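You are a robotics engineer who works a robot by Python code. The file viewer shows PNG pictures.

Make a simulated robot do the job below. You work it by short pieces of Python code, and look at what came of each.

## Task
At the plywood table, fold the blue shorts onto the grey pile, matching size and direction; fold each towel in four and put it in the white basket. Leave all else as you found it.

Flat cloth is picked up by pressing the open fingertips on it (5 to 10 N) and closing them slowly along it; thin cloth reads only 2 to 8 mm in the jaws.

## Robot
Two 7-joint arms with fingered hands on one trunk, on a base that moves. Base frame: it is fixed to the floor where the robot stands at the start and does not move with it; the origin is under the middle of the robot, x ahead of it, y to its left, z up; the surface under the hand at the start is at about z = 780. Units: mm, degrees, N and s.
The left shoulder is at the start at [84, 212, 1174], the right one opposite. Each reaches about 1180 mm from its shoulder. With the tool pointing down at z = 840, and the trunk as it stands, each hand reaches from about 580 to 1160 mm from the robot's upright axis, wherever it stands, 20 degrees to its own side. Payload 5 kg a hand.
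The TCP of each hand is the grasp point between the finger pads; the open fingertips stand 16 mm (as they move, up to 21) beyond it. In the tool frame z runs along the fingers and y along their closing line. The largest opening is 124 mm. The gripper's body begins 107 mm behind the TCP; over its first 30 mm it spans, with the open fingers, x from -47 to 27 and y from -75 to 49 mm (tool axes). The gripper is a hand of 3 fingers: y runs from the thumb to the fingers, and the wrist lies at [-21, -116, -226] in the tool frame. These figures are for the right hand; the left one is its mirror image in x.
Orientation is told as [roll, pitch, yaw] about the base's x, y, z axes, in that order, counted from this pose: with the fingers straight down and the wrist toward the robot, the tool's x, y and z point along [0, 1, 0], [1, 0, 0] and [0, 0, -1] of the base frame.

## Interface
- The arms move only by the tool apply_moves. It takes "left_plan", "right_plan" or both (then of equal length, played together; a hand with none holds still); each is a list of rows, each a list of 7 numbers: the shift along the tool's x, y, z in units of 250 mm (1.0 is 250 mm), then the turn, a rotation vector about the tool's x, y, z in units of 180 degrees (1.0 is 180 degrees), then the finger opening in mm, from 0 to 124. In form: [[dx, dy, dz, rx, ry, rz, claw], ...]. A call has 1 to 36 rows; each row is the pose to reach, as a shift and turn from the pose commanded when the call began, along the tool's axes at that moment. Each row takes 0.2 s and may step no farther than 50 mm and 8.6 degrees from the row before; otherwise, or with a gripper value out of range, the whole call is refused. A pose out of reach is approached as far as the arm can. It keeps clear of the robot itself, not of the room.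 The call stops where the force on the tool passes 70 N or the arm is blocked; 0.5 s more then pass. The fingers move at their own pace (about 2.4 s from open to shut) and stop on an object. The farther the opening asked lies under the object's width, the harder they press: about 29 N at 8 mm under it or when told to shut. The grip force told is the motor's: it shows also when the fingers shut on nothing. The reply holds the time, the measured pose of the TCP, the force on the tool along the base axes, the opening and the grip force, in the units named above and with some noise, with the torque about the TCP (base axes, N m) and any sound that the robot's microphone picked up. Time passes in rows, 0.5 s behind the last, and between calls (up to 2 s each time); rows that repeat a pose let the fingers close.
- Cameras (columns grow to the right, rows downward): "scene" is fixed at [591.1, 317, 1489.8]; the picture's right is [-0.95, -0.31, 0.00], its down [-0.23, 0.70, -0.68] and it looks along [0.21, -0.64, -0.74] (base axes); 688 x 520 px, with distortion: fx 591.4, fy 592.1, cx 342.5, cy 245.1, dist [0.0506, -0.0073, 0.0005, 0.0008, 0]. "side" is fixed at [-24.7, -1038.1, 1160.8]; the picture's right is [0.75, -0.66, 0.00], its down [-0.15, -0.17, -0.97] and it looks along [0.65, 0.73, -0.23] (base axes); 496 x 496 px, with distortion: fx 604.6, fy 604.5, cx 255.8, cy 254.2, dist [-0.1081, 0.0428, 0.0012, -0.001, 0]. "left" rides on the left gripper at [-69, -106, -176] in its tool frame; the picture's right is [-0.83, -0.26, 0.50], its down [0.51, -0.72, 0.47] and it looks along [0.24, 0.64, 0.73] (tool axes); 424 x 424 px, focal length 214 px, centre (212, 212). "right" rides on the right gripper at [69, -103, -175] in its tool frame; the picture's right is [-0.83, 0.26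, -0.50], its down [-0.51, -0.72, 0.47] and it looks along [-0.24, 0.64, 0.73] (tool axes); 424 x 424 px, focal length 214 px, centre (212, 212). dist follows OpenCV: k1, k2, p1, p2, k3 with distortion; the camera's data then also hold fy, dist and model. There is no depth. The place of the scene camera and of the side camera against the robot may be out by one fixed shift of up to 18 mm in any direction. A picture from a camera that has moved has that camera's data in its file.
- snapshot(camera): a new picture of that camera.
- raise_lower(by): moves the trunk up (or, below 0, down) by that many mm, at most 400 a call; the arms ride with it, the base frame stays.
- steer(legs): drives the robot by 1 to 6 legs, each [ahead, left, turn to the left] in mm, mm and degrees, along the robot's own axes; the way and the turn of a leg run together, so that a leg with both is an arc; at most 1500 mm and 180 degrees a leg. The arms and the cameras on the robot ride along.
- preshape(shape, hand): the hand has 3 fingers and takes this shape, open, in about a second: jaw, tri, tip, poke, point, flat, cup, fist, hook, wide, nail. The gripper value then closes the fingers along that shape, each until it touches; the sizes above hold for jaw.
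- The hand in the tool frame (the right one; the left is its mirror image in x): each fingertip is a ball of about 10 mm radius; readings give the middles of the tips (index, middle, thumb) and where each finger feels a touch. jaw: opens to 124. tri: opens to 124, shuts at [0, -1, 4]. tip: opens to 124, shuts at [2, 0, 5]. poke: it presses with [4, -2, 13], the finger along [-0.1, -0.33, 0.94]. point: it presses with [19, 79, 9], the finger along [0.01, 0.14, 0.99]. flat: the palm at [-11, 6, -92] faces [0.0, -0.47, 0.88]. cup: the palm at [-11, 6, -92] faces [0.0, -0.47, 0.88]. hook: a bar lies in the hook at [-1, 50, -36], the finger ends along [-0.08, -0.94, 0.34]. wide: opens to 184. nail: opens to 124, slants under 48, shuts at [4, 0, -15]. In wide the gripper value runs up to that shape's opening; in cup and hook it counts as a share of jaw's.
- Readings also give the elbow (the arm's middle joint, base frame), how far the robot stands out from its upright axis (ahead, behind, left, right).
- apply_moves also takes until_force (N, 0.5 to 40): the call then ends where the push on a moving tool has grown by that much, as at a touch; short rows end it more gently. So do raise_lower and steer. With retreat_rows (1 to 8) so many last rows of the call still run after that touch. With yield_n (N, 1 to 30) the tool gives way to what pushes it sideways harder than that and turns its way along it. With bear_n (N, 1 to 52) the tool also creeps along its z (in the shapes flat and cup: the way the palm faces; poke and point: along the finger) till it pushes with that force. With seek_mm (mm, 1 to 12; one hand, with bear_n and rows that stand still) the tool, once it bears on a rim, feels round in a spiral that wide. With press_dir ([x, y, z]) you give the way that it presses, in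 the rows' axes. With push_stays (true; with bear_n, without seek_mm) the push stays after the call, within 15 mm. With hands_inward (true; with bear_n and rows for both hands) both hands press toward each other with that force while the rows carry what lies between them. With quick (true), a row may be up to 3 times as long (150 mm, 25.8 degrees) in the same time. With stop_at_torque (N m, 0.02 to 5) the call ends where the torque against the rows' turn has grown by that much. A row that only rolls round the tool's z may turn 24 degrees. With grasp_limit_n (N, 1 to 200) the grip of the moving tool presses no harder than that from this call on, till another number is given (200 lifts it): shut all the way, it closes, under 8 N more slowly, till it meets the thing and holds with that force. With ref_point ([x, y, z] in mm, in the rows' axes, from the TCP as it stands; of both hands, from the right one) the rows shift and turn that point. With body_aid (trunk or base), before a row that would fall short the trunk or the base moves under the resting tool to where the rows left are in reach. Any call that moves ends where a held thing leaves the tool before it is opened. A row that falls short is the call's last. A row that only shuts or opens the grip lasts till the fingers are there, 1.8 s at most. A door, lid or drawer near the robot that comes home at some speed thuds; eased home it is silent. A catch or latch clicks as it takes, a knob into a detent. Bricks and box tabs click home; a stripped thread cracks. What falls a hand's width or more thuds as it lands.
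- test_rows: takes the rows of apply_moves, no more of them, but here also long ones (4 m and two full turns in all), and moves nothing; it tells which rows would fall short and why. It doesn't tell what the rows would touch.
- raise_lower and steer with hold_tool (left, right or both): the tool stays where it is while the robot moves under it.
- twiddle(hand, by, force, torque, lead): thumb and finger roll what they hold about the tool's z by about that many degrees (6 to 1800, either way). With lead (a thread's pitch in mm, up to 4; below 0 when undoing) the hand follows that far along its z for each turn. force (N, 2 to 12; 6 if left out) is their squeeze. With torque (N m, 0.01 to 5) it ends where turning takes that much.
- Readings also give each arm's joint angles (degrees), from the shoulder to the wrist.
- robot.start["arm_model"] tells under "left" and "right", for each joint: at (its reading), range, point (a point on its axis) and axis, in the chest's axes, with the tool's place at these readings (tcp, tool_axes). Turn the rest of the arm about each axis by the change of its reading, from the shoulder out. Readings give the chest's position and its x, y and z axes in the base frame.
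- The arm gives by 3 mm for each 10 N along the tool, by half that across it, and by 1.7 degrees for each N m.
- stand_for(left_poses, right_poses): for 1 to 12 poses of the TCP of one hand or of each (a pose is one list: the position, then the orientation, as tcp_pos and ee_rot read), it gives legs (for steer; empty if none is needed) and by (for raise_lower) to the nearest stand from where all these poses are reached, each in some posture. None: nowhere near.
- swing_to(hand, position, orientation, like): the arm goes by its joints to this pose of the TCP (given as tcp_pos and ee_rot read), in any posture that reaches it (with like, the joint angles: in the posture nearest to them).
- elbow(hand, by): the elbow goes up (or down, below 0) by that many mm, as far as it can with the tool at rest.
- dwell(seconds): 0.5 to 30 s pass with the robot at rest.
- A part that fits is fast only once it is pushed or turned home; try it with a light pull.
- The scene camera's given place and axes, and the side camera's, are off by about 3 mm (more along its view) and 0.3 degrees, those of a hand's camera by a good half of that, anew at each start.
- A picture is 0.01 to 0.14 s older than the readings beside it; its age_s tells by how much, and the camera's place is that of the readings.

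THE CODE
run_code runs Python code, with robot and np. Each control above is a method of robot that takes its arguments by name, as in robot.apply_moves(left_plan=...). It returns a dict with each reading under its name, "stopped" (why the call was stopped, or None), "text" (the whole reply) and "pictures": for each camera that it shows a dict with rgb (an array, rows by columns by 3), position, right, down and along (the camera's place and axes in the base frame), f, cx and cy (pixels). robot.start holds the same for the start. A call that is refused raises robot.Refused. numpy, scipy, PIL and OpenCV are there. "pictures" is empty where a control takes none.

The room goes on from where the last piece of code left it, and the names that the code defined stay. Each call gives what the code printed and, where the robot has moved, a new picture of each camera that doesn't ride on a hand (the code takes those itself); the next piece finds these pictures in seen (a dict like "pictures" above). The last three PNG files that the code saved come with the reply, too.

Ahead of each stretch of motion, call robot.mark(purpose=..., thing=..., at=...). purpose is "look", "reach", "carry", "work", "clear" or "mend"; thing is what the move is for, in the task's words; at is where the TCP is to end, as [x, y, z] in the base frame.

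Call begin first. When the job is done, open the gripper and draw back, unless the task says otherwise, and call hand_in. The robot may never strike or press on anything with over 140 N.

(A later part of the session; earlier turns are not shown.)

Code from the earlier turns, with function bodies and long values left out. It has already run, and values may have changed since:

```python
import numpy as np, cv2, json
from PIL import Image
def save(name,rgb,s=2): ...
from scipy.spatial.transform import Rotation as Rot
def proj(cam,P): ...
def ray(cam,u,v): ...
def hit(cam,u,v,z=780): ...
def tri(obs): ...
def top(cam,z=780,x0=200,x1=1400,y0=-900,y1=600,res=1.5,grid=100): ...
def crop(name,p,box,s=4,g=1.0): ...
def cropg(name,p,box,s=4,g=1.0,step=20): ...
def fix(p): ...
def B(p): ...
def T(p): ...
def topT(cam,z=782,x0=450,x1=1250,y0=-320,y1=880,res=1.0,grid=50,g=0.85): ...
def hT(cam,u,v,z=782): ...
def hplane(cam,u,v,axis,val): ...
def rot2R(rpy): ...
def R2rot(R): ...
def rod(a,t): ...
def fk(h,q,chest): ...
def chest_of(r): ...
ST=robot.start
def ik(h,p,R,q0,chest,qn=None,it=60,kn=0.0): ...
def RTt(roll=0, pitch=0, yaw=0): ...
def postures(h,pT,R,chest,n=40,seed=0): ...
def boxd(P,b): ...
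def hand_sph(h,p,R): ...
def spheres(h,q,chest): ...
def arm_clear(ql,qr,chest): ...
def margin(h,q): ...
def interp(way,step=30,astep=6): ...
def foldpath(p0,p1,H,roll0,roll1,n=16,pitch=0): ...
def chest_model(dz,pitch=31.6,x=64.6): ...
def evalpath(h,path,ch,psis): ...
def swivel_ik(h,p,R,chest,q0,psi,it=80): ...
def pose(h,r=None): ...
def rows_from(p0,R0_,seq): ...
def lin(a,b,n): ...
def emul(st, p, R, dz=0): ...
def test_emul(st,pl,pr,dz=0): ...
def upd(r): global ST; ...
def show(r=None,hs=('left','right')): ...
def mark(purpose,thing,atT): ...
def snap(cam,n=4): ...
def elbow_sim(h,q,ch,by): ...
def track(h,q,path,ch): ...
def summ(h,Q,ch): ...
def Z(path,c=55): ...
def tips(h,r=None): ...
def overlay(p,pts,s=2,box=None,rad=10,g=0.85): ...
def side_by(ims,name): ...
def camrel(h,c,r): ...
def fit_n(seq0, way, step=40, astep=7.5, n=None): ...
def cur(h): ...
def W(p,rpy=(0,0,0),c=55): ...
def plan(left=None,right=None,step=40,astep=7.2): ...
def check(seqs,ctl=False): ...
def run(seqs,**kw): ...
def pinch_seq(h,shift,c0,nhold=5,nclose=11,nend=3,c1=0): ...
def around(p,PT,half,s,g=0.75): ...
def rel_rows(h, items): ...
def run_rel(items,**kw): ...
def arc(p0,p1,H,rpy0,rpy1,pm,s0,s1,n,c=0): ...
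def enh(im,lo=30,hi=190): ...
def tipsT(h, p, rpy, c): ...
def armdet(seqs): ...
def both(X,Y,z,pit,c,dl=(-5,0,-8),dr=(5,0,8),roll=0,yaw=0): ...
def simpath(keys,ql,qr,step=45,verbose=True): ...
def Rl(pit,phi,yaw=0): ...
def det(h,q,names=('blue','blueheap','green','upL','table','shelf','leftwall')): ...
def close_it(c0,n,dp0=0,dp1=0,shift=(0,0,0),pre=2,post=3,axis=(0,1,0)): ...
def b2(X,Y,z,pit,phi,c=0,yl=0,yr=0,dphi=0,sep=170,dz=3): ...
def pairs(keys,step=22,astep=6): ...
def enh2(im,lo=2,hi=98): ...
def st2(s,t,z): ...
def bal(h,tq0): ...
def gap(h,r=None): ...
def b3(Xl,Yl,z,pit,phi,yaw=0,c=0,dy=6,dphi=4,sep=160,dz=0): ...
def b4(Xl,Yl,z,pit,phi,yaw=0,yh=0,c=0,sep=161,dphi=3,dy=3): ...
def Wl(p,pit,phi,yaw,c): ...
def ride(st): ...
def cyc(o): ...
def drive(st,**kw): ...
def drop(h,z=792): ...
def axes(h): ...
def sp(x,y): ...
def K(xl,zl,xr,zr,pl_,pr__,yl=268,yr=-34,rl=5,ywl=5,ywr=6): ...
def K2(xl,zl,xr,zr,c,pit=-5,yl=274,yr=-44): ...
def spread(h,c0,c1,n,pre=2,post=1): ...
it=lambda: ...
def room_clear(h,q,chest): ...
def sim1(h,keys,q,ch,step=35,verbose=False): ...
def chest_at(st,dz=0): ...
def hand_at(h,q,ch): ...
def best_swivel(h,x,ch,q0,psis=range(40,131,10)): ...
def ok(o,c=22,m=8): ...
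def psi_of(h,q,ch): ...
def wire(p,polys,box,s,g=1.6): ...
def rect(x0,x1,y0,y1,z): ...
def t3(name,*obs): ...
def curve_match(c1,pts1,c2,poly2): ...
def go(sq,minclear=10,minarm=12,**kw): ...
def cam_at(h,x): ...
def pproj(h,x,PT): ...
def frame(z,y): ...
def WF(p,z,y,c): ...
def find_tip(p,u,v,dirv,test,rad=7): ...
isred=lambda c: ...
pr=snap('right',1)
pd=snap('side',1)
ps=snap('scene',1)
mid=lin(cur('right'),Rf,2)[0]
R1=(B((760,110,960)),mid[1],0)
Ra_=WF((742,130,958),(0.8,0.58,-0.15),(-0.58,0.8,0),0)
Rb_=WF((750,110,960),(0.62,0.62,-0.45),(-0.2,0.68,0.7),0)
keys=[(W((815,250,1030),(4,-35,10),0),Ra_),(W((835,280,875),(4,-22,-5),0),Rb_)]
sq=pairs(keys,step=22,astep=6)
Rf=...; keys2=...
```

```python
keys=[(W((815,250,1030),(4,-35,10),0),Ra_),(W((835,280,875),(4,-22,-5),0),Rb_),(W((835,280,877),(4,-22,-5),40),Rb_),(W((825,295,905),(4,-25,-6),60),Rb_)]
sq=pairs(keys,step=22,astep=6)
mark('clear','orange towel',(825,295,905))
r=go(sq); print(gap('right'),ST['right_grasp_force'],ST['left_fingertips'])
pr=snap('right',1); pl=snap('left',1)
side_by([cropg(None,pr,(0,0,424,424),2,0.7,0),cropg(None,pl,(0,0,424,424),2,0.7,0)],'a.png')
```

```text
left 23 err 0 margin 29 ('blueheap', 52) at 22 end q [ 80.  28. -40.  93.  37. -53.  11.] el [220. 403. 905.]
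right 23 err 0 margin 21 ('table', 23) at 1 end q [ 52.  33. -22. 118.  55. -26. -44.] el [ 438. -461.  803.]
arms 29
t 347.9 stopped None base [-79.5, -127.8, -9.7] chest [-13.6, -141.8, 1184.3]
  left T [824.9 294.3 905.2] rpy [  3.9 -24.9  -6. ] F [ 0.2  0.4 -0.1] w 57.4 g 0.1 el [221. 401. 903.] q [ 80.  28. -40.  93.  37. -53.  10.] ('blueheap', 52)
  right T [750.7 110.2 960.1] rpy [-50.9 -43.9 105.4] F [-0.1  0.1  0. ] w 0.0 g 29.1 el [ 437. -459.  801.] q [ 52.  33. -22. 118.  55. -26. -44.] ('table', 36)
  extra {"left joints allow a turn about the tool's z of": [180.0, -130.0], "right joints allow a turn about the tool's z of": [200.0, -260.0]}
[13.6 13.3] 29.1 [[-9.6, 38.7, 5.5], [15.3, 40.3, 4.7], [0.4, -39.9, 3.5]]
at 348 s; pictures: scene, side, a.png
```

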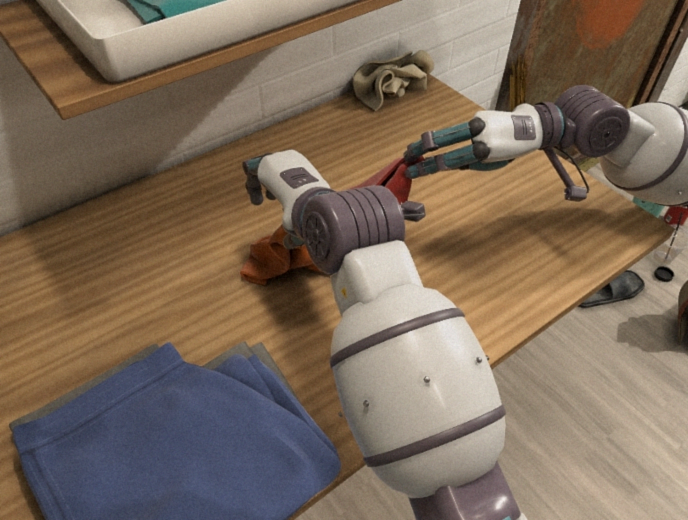

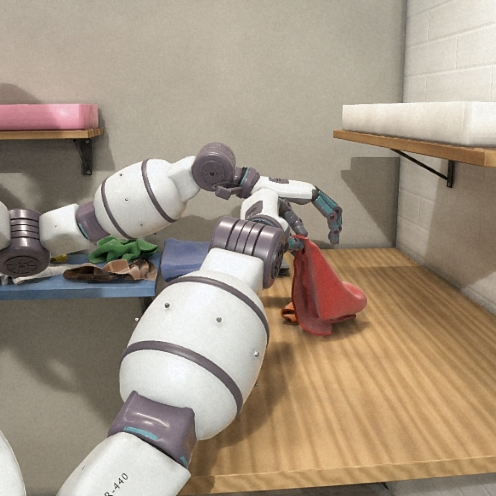

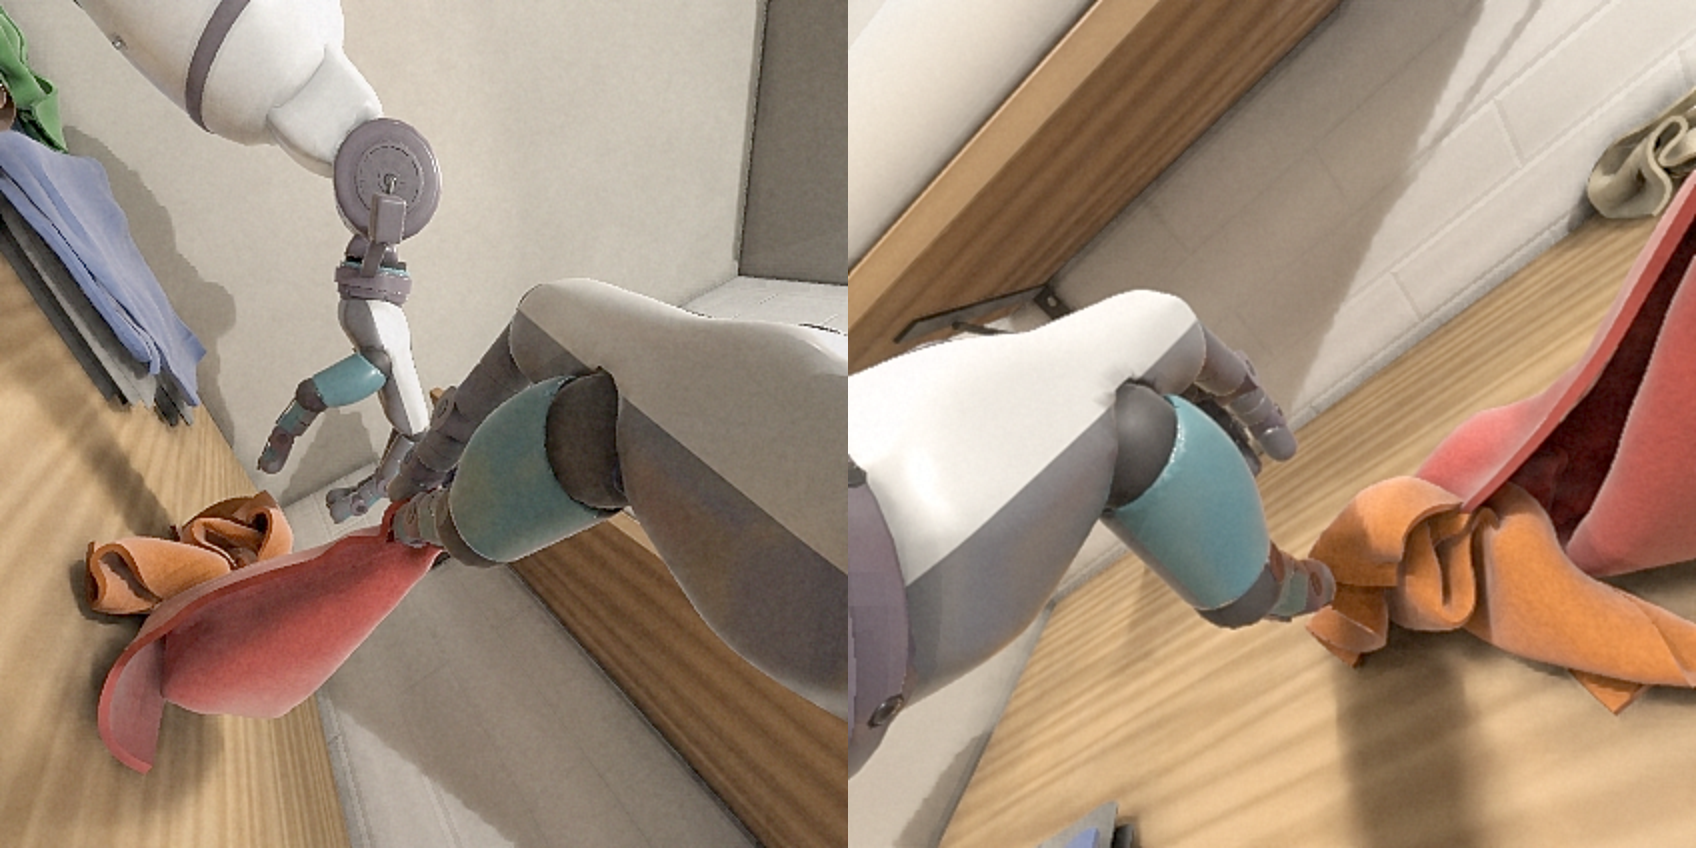

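```python
ch=chest_of(ST); print(psi_of('right',ST['right_joint angles'],ch))
for by in (100,150):
  q=elbow_sim('right',ST['right_joint angles'],ch,by); print(by,psi_of('right',q,ch))
  for Rf in (Wl((800,40,1170),-42,30,10,0),Wl((800,60,1200),-45,30,5,0)):
    k=[cur('right'),W((775,80,1050),(18,-38,42),0),Rf,Wl((790,100,1060),-35,30,5,0),Wl((880,100,900),-20,30,5,0),Wl((790,100,825),-45,30,5,0)]
    sim1('right',k,q,ch,verbose=(by==150))
sim1('left',[cur('left'),W((780,320,950),(0,-35,-25),55)],ST['left_joint angles'],ch)
print(pproj('left',W((780,320,950),(0,-35,-25),55),[(800,50,1170),(800,150,950),(800,50,800)]))
```

```text
39
100 61
  right 0 margin 18 ('table', -32) at 20 end q [ 44.  21. -26. 112. -26. -39.  68.] el [ 356. -401.  739.] [0, 6, 9, 12, 17, 20]
  right 0 margin 18 ('table', -31) at 22 end q [ 43.  21. -25. 112. -26. -39.  68.] el [ 354. -399.  738.] [0, 6, 10, 14, 19, 22]
150 70
  right 0 margin 18 ('table', 1) at 20 end q [ 61.  40. -52. 112. -33. -52.  99.] el [ 482. -478.  846.] [0, 6, 9, 12, 17, 20]
      [751. 110. 960.] el [ 529. -545.  953.] ('table', 118) [ 73.  53. -53. 118.  -7. -13.  35.]
      [ 775.   80. 1050.] el [ 567. -553. 1044.] ('shelf', 93) [ 90.  57. -56. 119.  37. -36.  57.]
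      [ 800.   40. 1170.] el [ 582. -522. 1035.] ('bfront', 86) [ 90.  53. -44. 126.  19. -64.  78.]
      [ 790.  100. 1060.] el [ 585. -457.  974.] ('shelf', 79) [ 85.  43. -50. 123.   8. -72.  84.]
      [880. 100. 900.] el [ 571. -454.  945.] ('shelf', 102) [ 81.  42. -52. 104.  17. -58.  83.]
      [790. 100. 825.] el [ 482. -478.  846.] ('table', 1) [ 61.  40. -52. 112. -33. -52.  99.]
  right 0 margin 18 ('table', 1) at 22 end q [ 60.  40. -52. 112. -33. -52.  99.] el [ 481. -478.  845.] [0, 6, 10, 14, 19, 22]
      [751. 110. 960.] el [ 529. -545.  953.] ('table', 118) [ 73.  53. -53. 118.  -7. -13.  35.]
      [ 775.   80. 1050.] el [ 567. -553. 1044.] ('shelf', 93) [ 90.  57. -56. 119.  37. -36.  57.]
      [ 800.   60. 1200.] el [ 602. -476. 1033.] ('bfront', 104) [ 93.  47. -45. 126.  12. -72.  78.]
      [ 790.  100. 1060.] el [ 585. -456.  972.] ('shelf', 79) [ 85.  43. -50. 123.   8. -72.  84.]
      [880. 100. 900.] el [ 571. -453.  944.] ('shelf', 102) [ 80.  42. -52. 104.  17. -58.  83.]
      [790. 100. 825.] el [ 481. -478.  845.] ('table', 1) [ 60.  40. -52. 112. -33. -52.  99.]
  left 0 margin 50 ('blueheap', 39) at 1 end q [ 80.  37. -38.  91.  82. -42. -26.] el [165. 454. 933.] [0, 2]
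[[293. -66.]
 [319. 162.]
 [412. 212.]]
at 348 s; pictures: none, as the robot has not moved
```

```python
mark('carry','red towel',(800,40,1180))
r=upd(robot.elbow(hand='right',by=130)); show(r,('right',))
sq=plan(right=[W((772,80,1060),(18,-38,42),0),Wl((800,40,1180),-42,25,5,0)],step=16)
r=go(sq); print(gap('right'))
```

```text
t 349.8 stopped None base [-79.5, -127.8, -9.7] chest [-13.5, -141.9, 1184.5]
  right T [750.1 110.1 960.2] rpy [-50.6 -44.1 105.4] F [ 0.   0.1 -0.2] w 0.0 g 29.4 el [ 518. -539.  930.] q [ 68.  51. -48. 118.   8. -12.  18.] ('table', 106)
right 19 err 0 margin 17 ('bfront', 88) at 14 end q [ 86.  41. -35. 127.  12. -80.  67.] el [ 592. -445.  978.]
arms 86
t 354.1 stopped None base [-79.5, -127.8, -9.7] chest [-13.6, -141.7, 1185.0]
  right T [ 799.1   40.2 1180.7] rpy [ 24.9 -42.1   5.1] F [-0.5  0.2 -0.7] w 0.0 g 28.7 el [ 590. -440.  973.] q [ 85.  40. -34. 127.  12. -80.  66.] ('bfront', 95)
  extra {"right joints allow a turn about the tool's z of": [80.0, -250.0]}
[13.6 13.3]
at 354 s; pictures: scene, side
```

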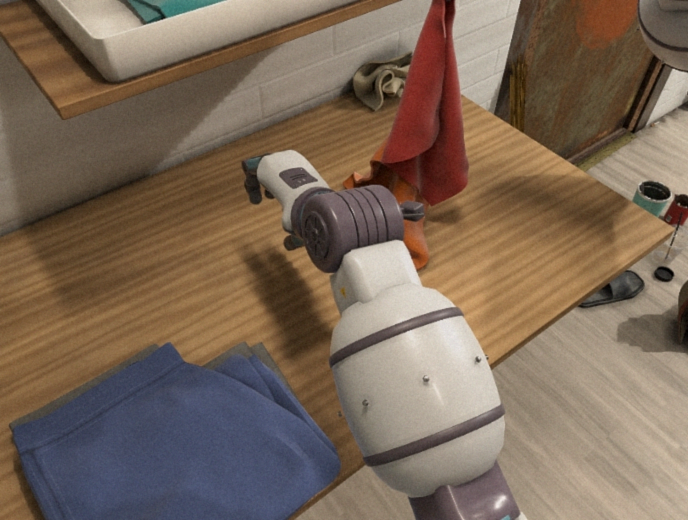

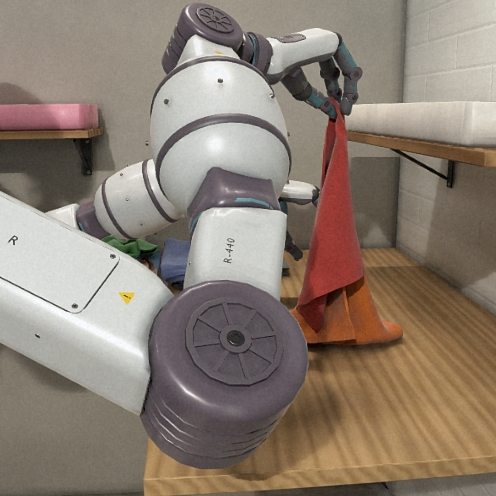

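```python
pr=snap('right',1); pd=snap('side',1); ps=snap('scene',1); pl=snap('left',1)
side_by([cropg(None,pr,(0,130,300,424),3,0.7,20),cropg(None,pl,(170,0,424,330),3,0.7,20)],'a.png')
side_by([cropg(None,pd,(240,70,420,360),3,0.7,20),cropg(None,ps,(280,0,520,290),3,0.6,20)],'b.png')
```

```text
at 356 s; pictures: a.png, b.png
```

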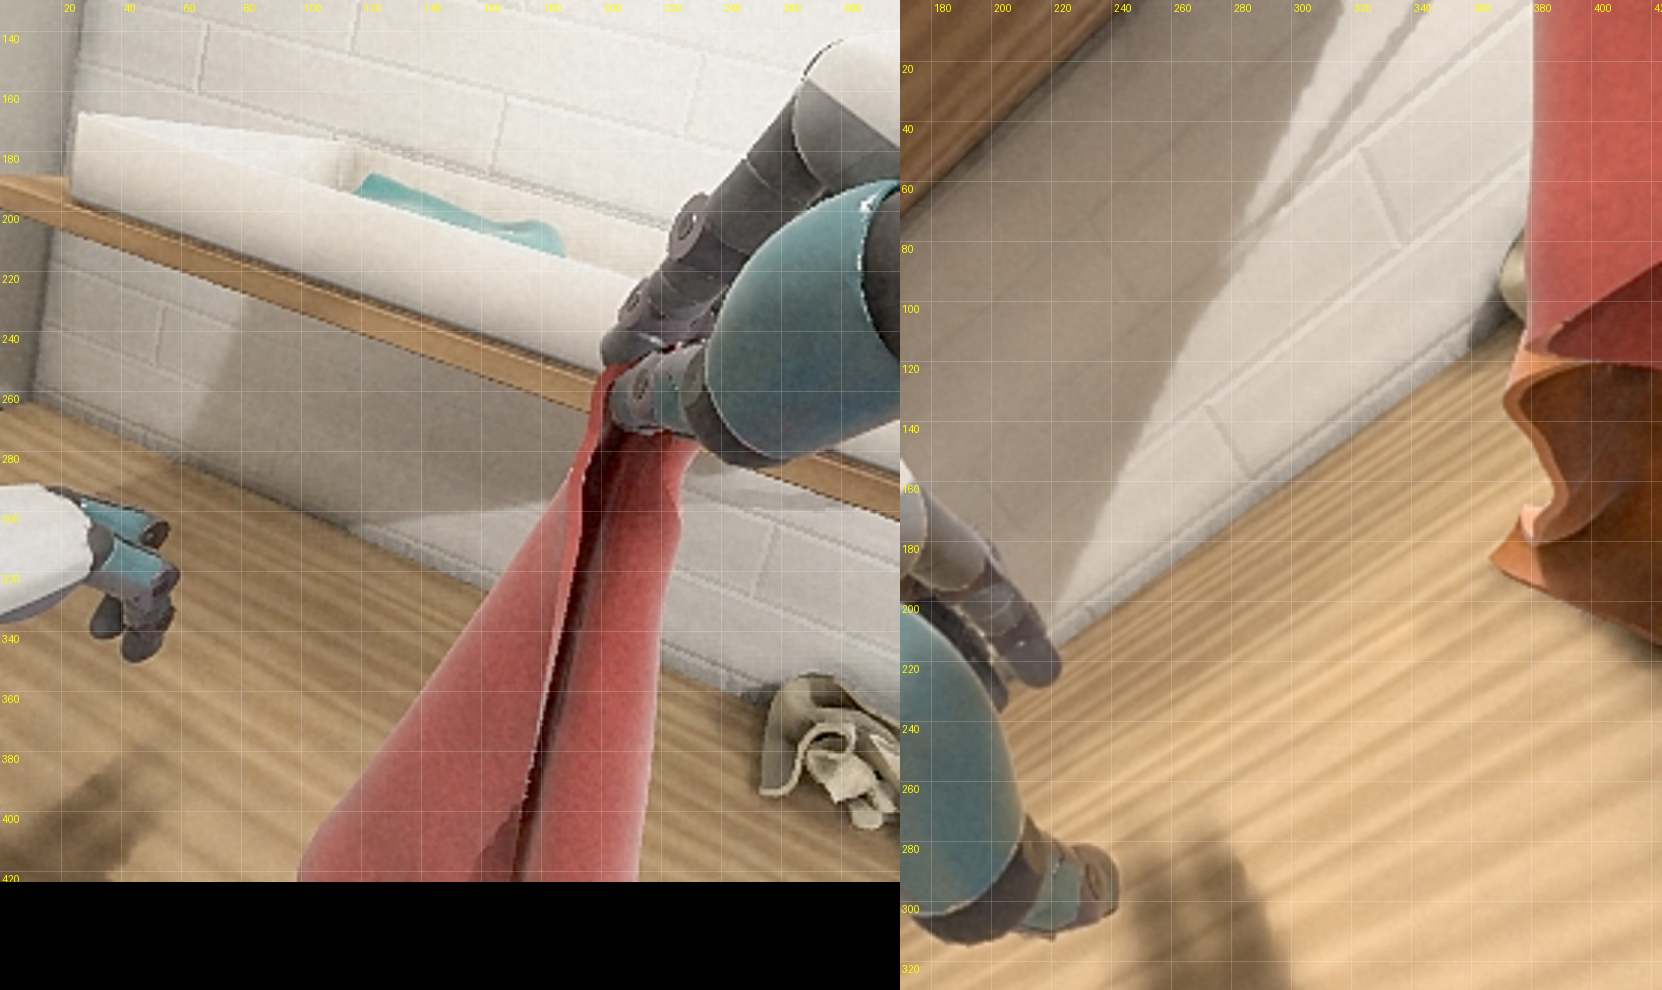

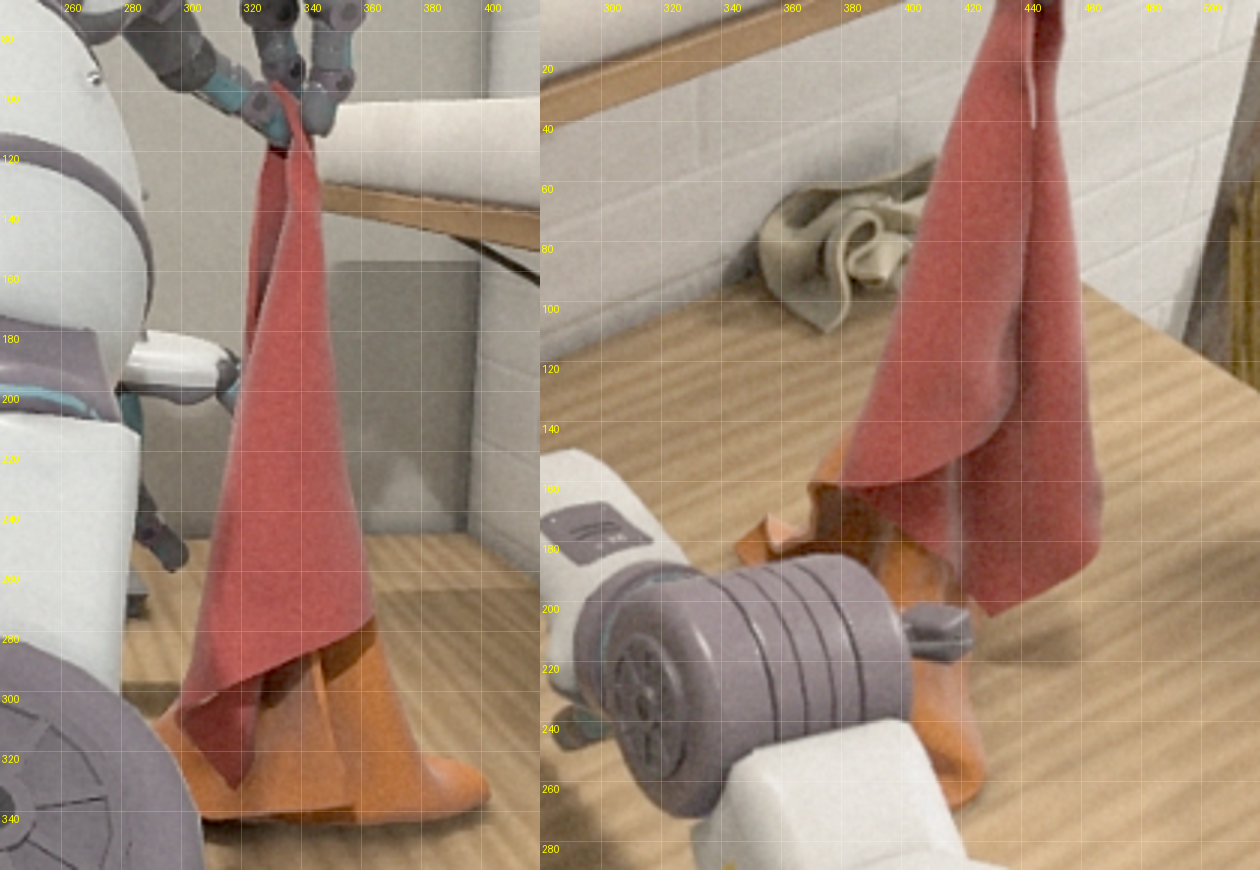

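```python
pr=snap('right',4); pd=snap('side',4); ps=snap('scene',6); pl=snap('left',3)
side_by([cropg(None,ps,(365,60,480,215),7,0.5,10),cropg(None,pr,(90,300,230,424),6,0.6,10)],'a.png')
cropg('b.png',pd,(290,220,410,350),8,0.6,10)
```

```text
at 356 s; pictures: a.png, b.png
```

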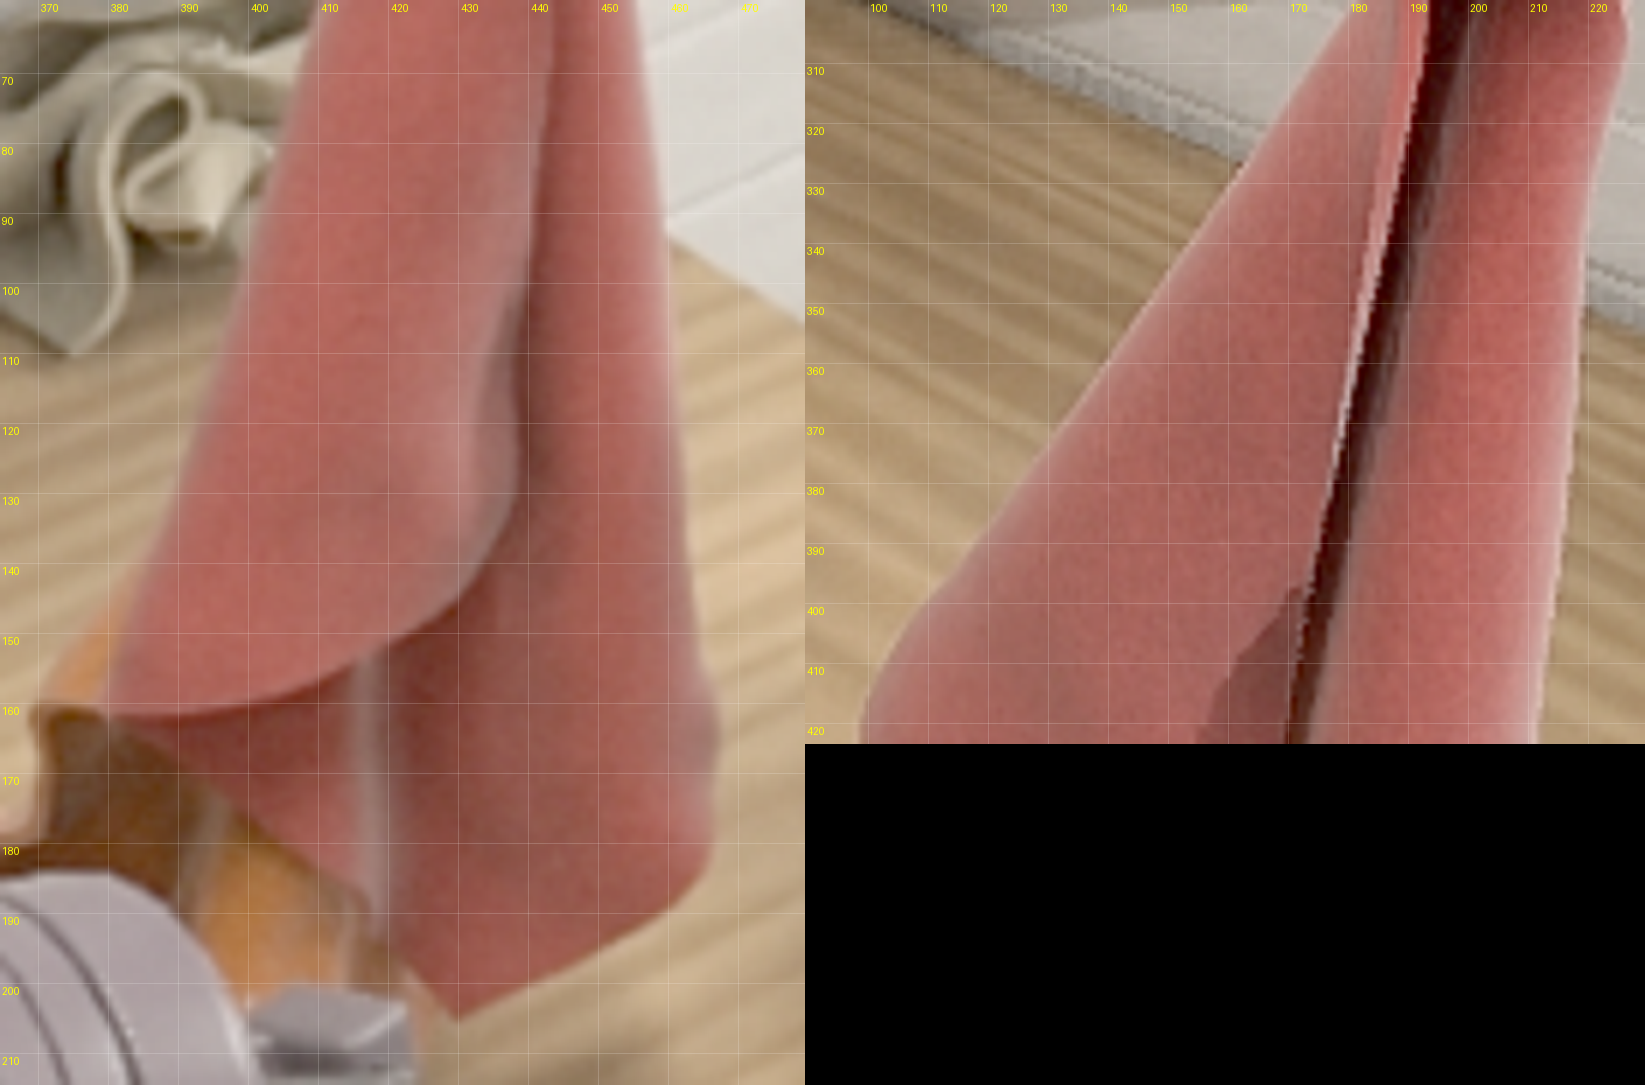

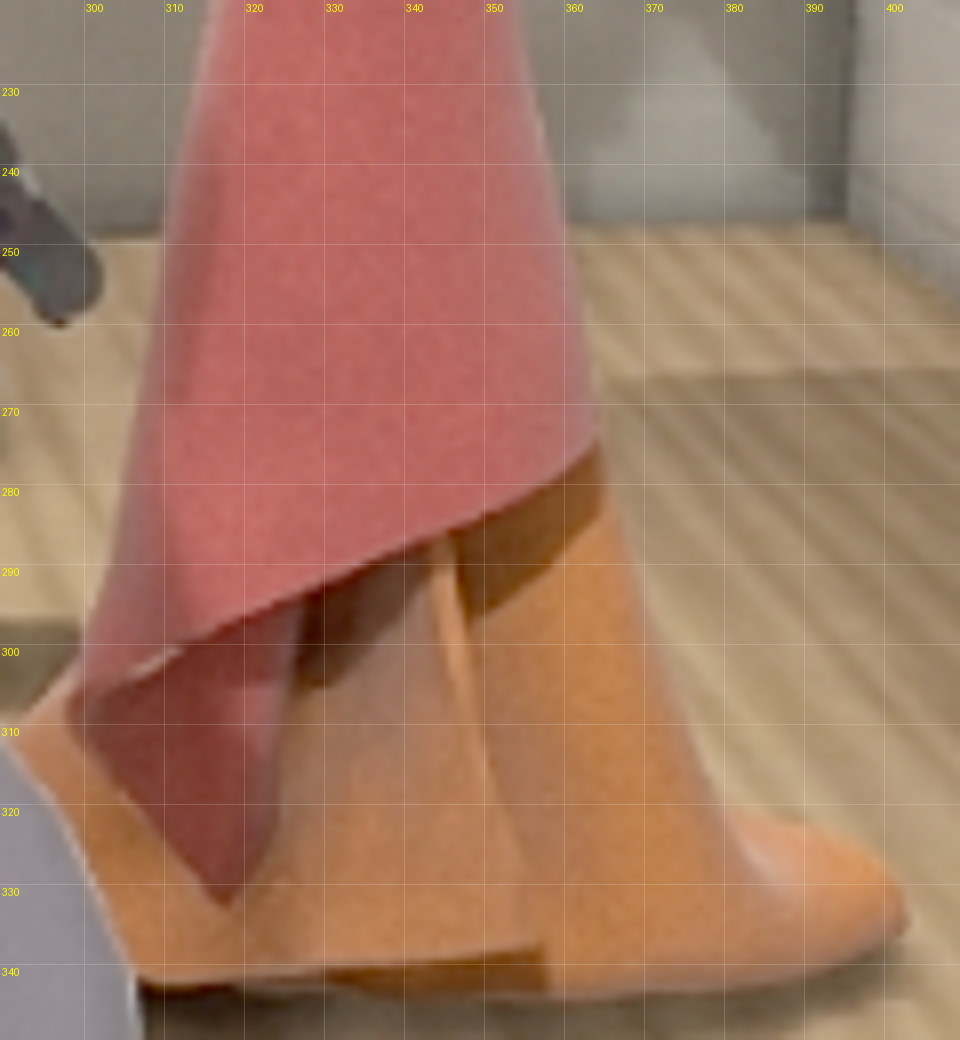

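```python
ch=chest_of(ST)
for Lx in (Wl((720,220,1040),-45,-20,-20,55),Wl((730,210,1040),-50,-30,-5,55),Wl((720,200,1040),-55,-10,-25,55)):
    keys=[(W((780,280,960),(-5,-35,-12),55),Wl((795,35,1240),-44,25,0,0)),(Lx,Wl((790,30,1305),-46,25,-5,0))]
    sq=pairs(keys,step=16); check(sq); print(pproj('left',Lx,[(790,30,1300),(790,30,1060),(760,100,1060),(790,30,900)]).tolist())
```

```text
left 13 err 0 margin 41 ('blueheap', 22) at 12 end q [ 74.  35. -29. 103.  92. -43. -18.] el [149. 438. 900.]
right 13 err 0 margin 17 ('bfront', 102) at 0 end q [100.  35. -36. 125.   8. -96.  64.] el [ 634. -374. 1049.]
arms 252
[[253.0, 38.0], [298.0, 190.0], [276.0, 202.0], [324.0, 281.0]]
left 13 err 0 margin 38 ('blueheap', 19) at 10 end q [ 69.  34. -28. 106.  82. -33.  -7.] el [135. 419. 870.]
right 13 err 0 margin 17 ('bfront', 102) at 0 end q [100.  35. -36. 125.   8. -96.  64.] el [ 634. -374. 1049.]
arms 252
[[284.0, 46.0], [319.0, 205.0], [289.0, 214.0], [342.0, 313.0]]
left 14 err 0 margin 37 ('blueheap', 16) at 11 end q [ 69.  35. -30. 107.  91. -32. -27.] el [130. 427. 877.]
right 14 err 0 margin 17 ('bfront', 102) at 0 end q [100.  35. -36. 125.   8. -96.  64.] el [ 634. -374. 1049.]
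arms 243
[[228.0, 67.0], [293.0, 197.0], [267.0, 209.0], [341.0, 294.0]]
at 356 s; pictures: none, as the robot has not moved
```

```python
Lx=Wl((730,205,1040),-45,-20,-18,55)
keys=[(W((785,270,960),(-5,-35,-12),55),Wl((795,35,1240),-44,25,0,0)),(Lx,Wl((790,30,1305),-46,25,-5,0))]
sq=pairs(keys,step=14)
mark('carry','red towel, let it hang free',(790,30,1305))
r=go(sq); print(gap('right'))
```

```text
left 15 err 0 margin 40 ('blueheap', 24) at 14 end q [ 74.  34. -31. 104.  86. -41. -13.] el [157. 432. 898.]
right 15 err 0 margin 17 ('bfront', 101) at 0 end q [100.  35. -36. 125.   8. -96.  64.] el [ 634. -374. 1049.]
arms 248
t 359.7 stopped None base [-79.5, -127.8, -9.6] chest [-13.8, -141.7, 1185.2]
  left T [ 729.5  205.  1040.4] rpy [-19.8 -45.1 -17.9] F [ 0.3 -1.1 -0.7] w 54.8 g 0.1 el [156. 434. 899.] q [ 74.  35. -31. 104.  86. -41. -12.] ('blueheap', 24)
  right T [ 790.7   30.2 1305.4] rpy [ 25.3 -45.9  -5.2] F [-0.2 -0.2 -0.6] w 0.0 g 29.1 el [ 633. -374. 1050.] q [100.  35. -36. 125.   8. -96.  64.] ('bfront', 191)
  extra {"left joints allow a turn about the tool's z of": [170.0, -170.0], "right joints allow a turn about the tool's z of": [30.0, -260.0]}
[13.6 13.3]
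at 360 s; pictures: scene, side
```

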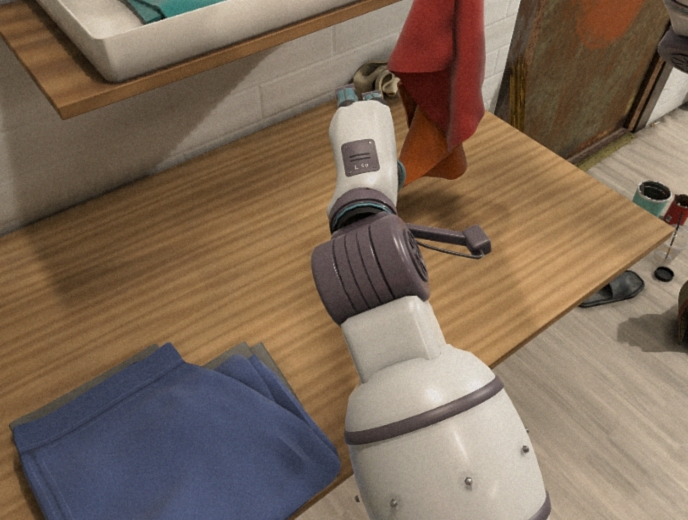

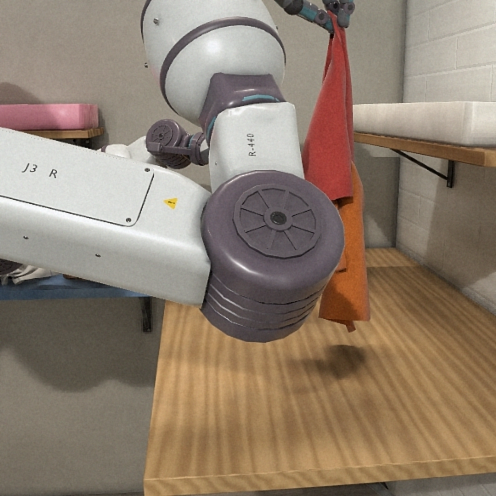

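```python
pr=snap('right',1); pd=snap('side',1); ps=snap('scene',1); pl=snap('left',1)
side_by([cropg(None,pr,(60,200,300,424),3,0.7,20),cropg(None,pl,(200,20,400,340),3,0.7,20)],'a.png')
side_by([cropg(None,pd,(240,20,420,360),3,0.7,20),cropg(None,ps,(330,0,560,290),3,0.6,20)],'b.png')
```

```text
at 361 s; pictures: a.png, b.png
```

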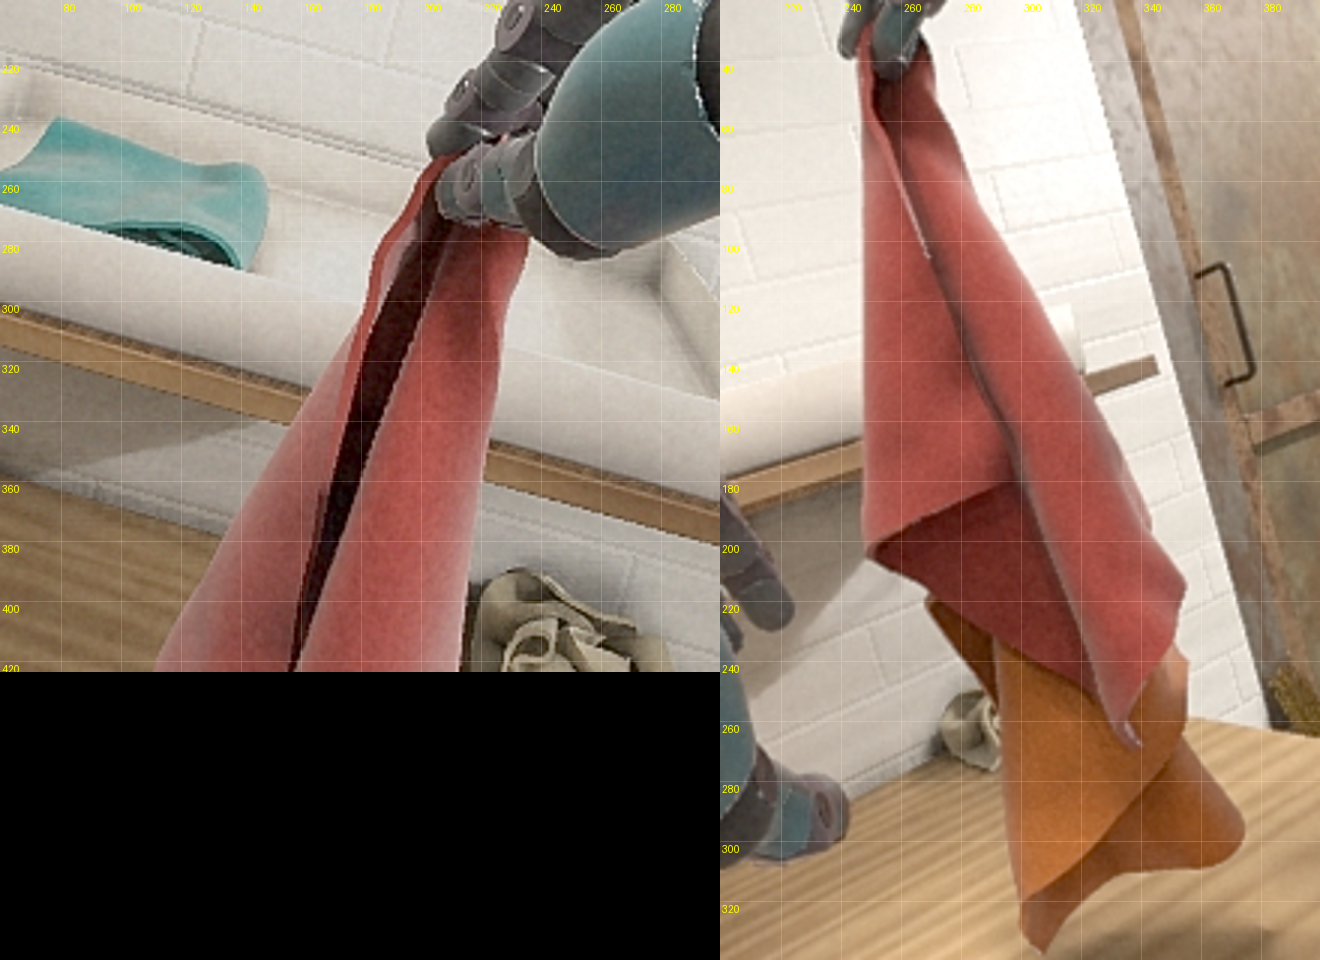

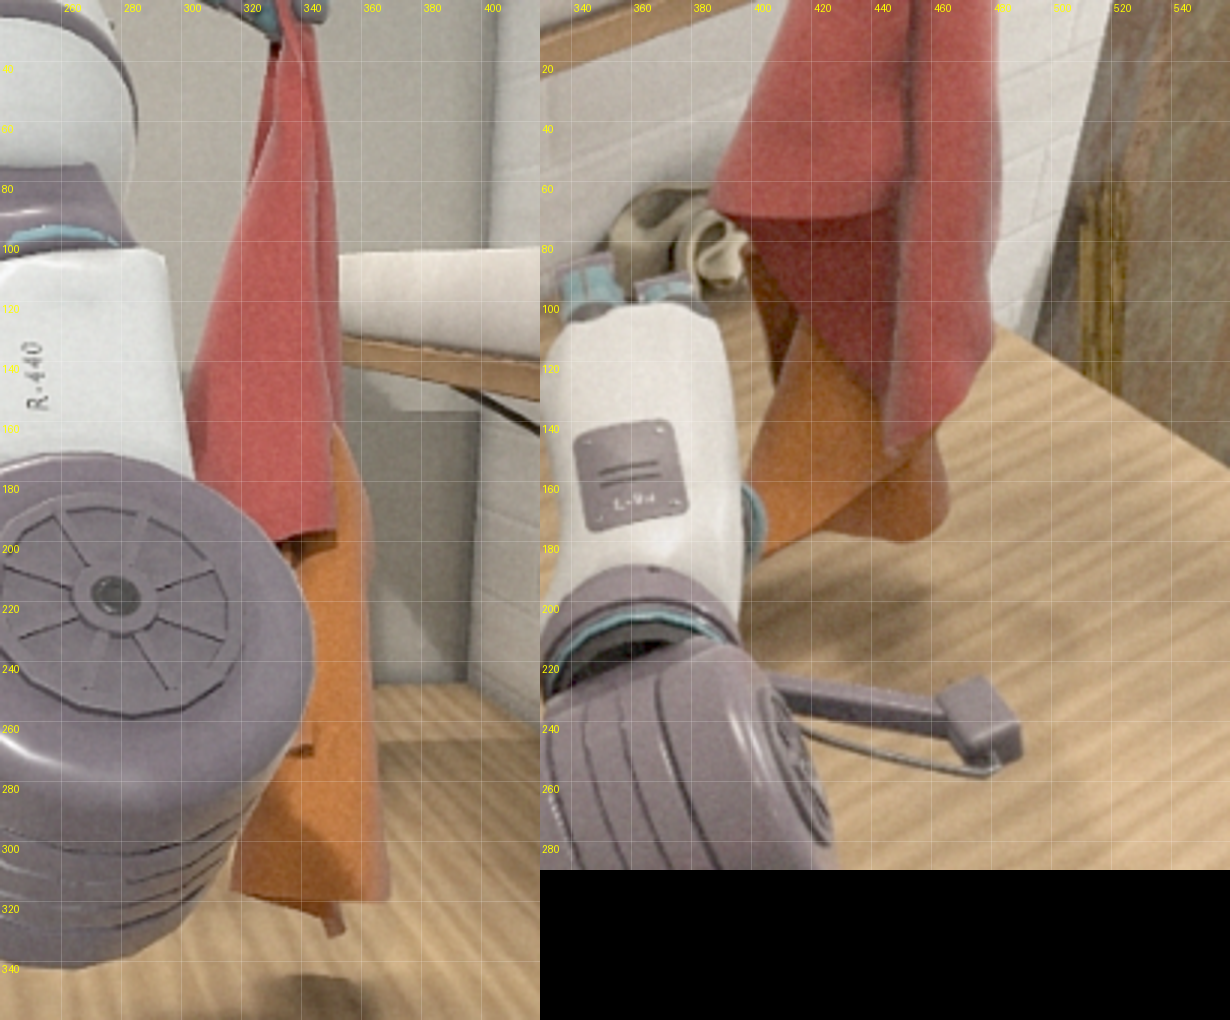

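```python
ch=chest_of(ST)
Rz,Ry=(0.75,0.35,-0.55),(-0.2,0.93,0.3)
Rm=WF((820,30,1240),(0.72,0.4,-0.55),(0.25,0.55,0.8),0)
for Lx in (WF((660,130,985),(0.88,-0.3,-0.35),(0.35,0.9,0.1),55),WF((680,150,985),(0.8,-0.45,-0.4),(0.55,0.75,0.3),55)):
    keys=[(lin(cur('left'),Lx,2)[0],Rm),(Lx,WF((770,25,1195),Rz,Ry,0))]
    sq=pairs(keys,step=14); check(sq); print(pproj('left',Lx,[(770,25,1195),(760,40,950),(830,30,950),(790,30,850)]).tolist())
```

```text
left 16 err 0 margin 6 ('blueheap', 18) at 1 end q [ 36. -17. -15. 132. -16. -62.  68.] el [120. -27. 723.]
right 16 err 0 margin 18 ('bfront', 135) at 7 end q [110.  62. -59. 123.  60. -43. -17.] el [ 574. -574. 1144.]
arms 201
[[529.0, 170.0], [288.0, 317.0], [307.0, 305.0], [252.0, 349.0]]
left 16 err 0 margin 16 ('blueheap', 18) at 1 end q [ 43.   1. -14. 128.   8. -57.  60.] el [115. 129. 713.]
right 16 err 0 margin 18 ('bfront', 135) at 7 end q [110.  62. -59. 123.  60. -43. -17.] el [ 574. -574. 1144.]
arms 225
[[468.0, 122.0], [299.0, 308.0], [306.0, 288.0], [268.0, 349.0]]
at 361 s; pictures: none, as the robot has not moved
```

```python
sc=snap('scene'); sd=snap('side'); lc=snap('left'); rc=snap('right')
cropg('a.png',sc,(0,0,688,520),2,0.8,40)
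cropg('b.png',sd,(100,60,496,456),3,0.8,40)
im=Image.new('RGB',(1696,848)); im.paste(cropg(None,lc,(0,0,424,424),2,0.8,40),(0,0)); im.paste(cropg(None,rc,(0,0,424,424),2,0.8,40),(848,0)); im.save('c.png')
show()
```

```text
t 359.7 stopped None base [-79.5, -127.8, -9.6] chest [-13.8, -141.7, 1185.2]
  left T [ 729.5  205.  1040.4] rpy [-19.8 -45.1 -17.9] F [ 0.3 -1.1 -0.7] w 54.8 g 0.1 el [156. 434. 899.] q [ 74.  35. -31. 104.  86. -41. -12.] ('blueheap', 24)
  right T [ 790.7   30.2 1305.4] rpy [ 25.3 -45.9  -5.2] F [-0.2 -0.2 -0.6] w 0.0 g 29.1 el [ 633. -374. 1050.] q [100.  35. -36. 125.   8. -96.  64.] ('bfront', 191)
  extra {"left joints allow a turn about the tool's z of": [170.0, -170.0], "right joints allow a turn about the tool's z of": [30.0, -260.0]}
at 361 s; pictures: a.png, b.png, c.png
```

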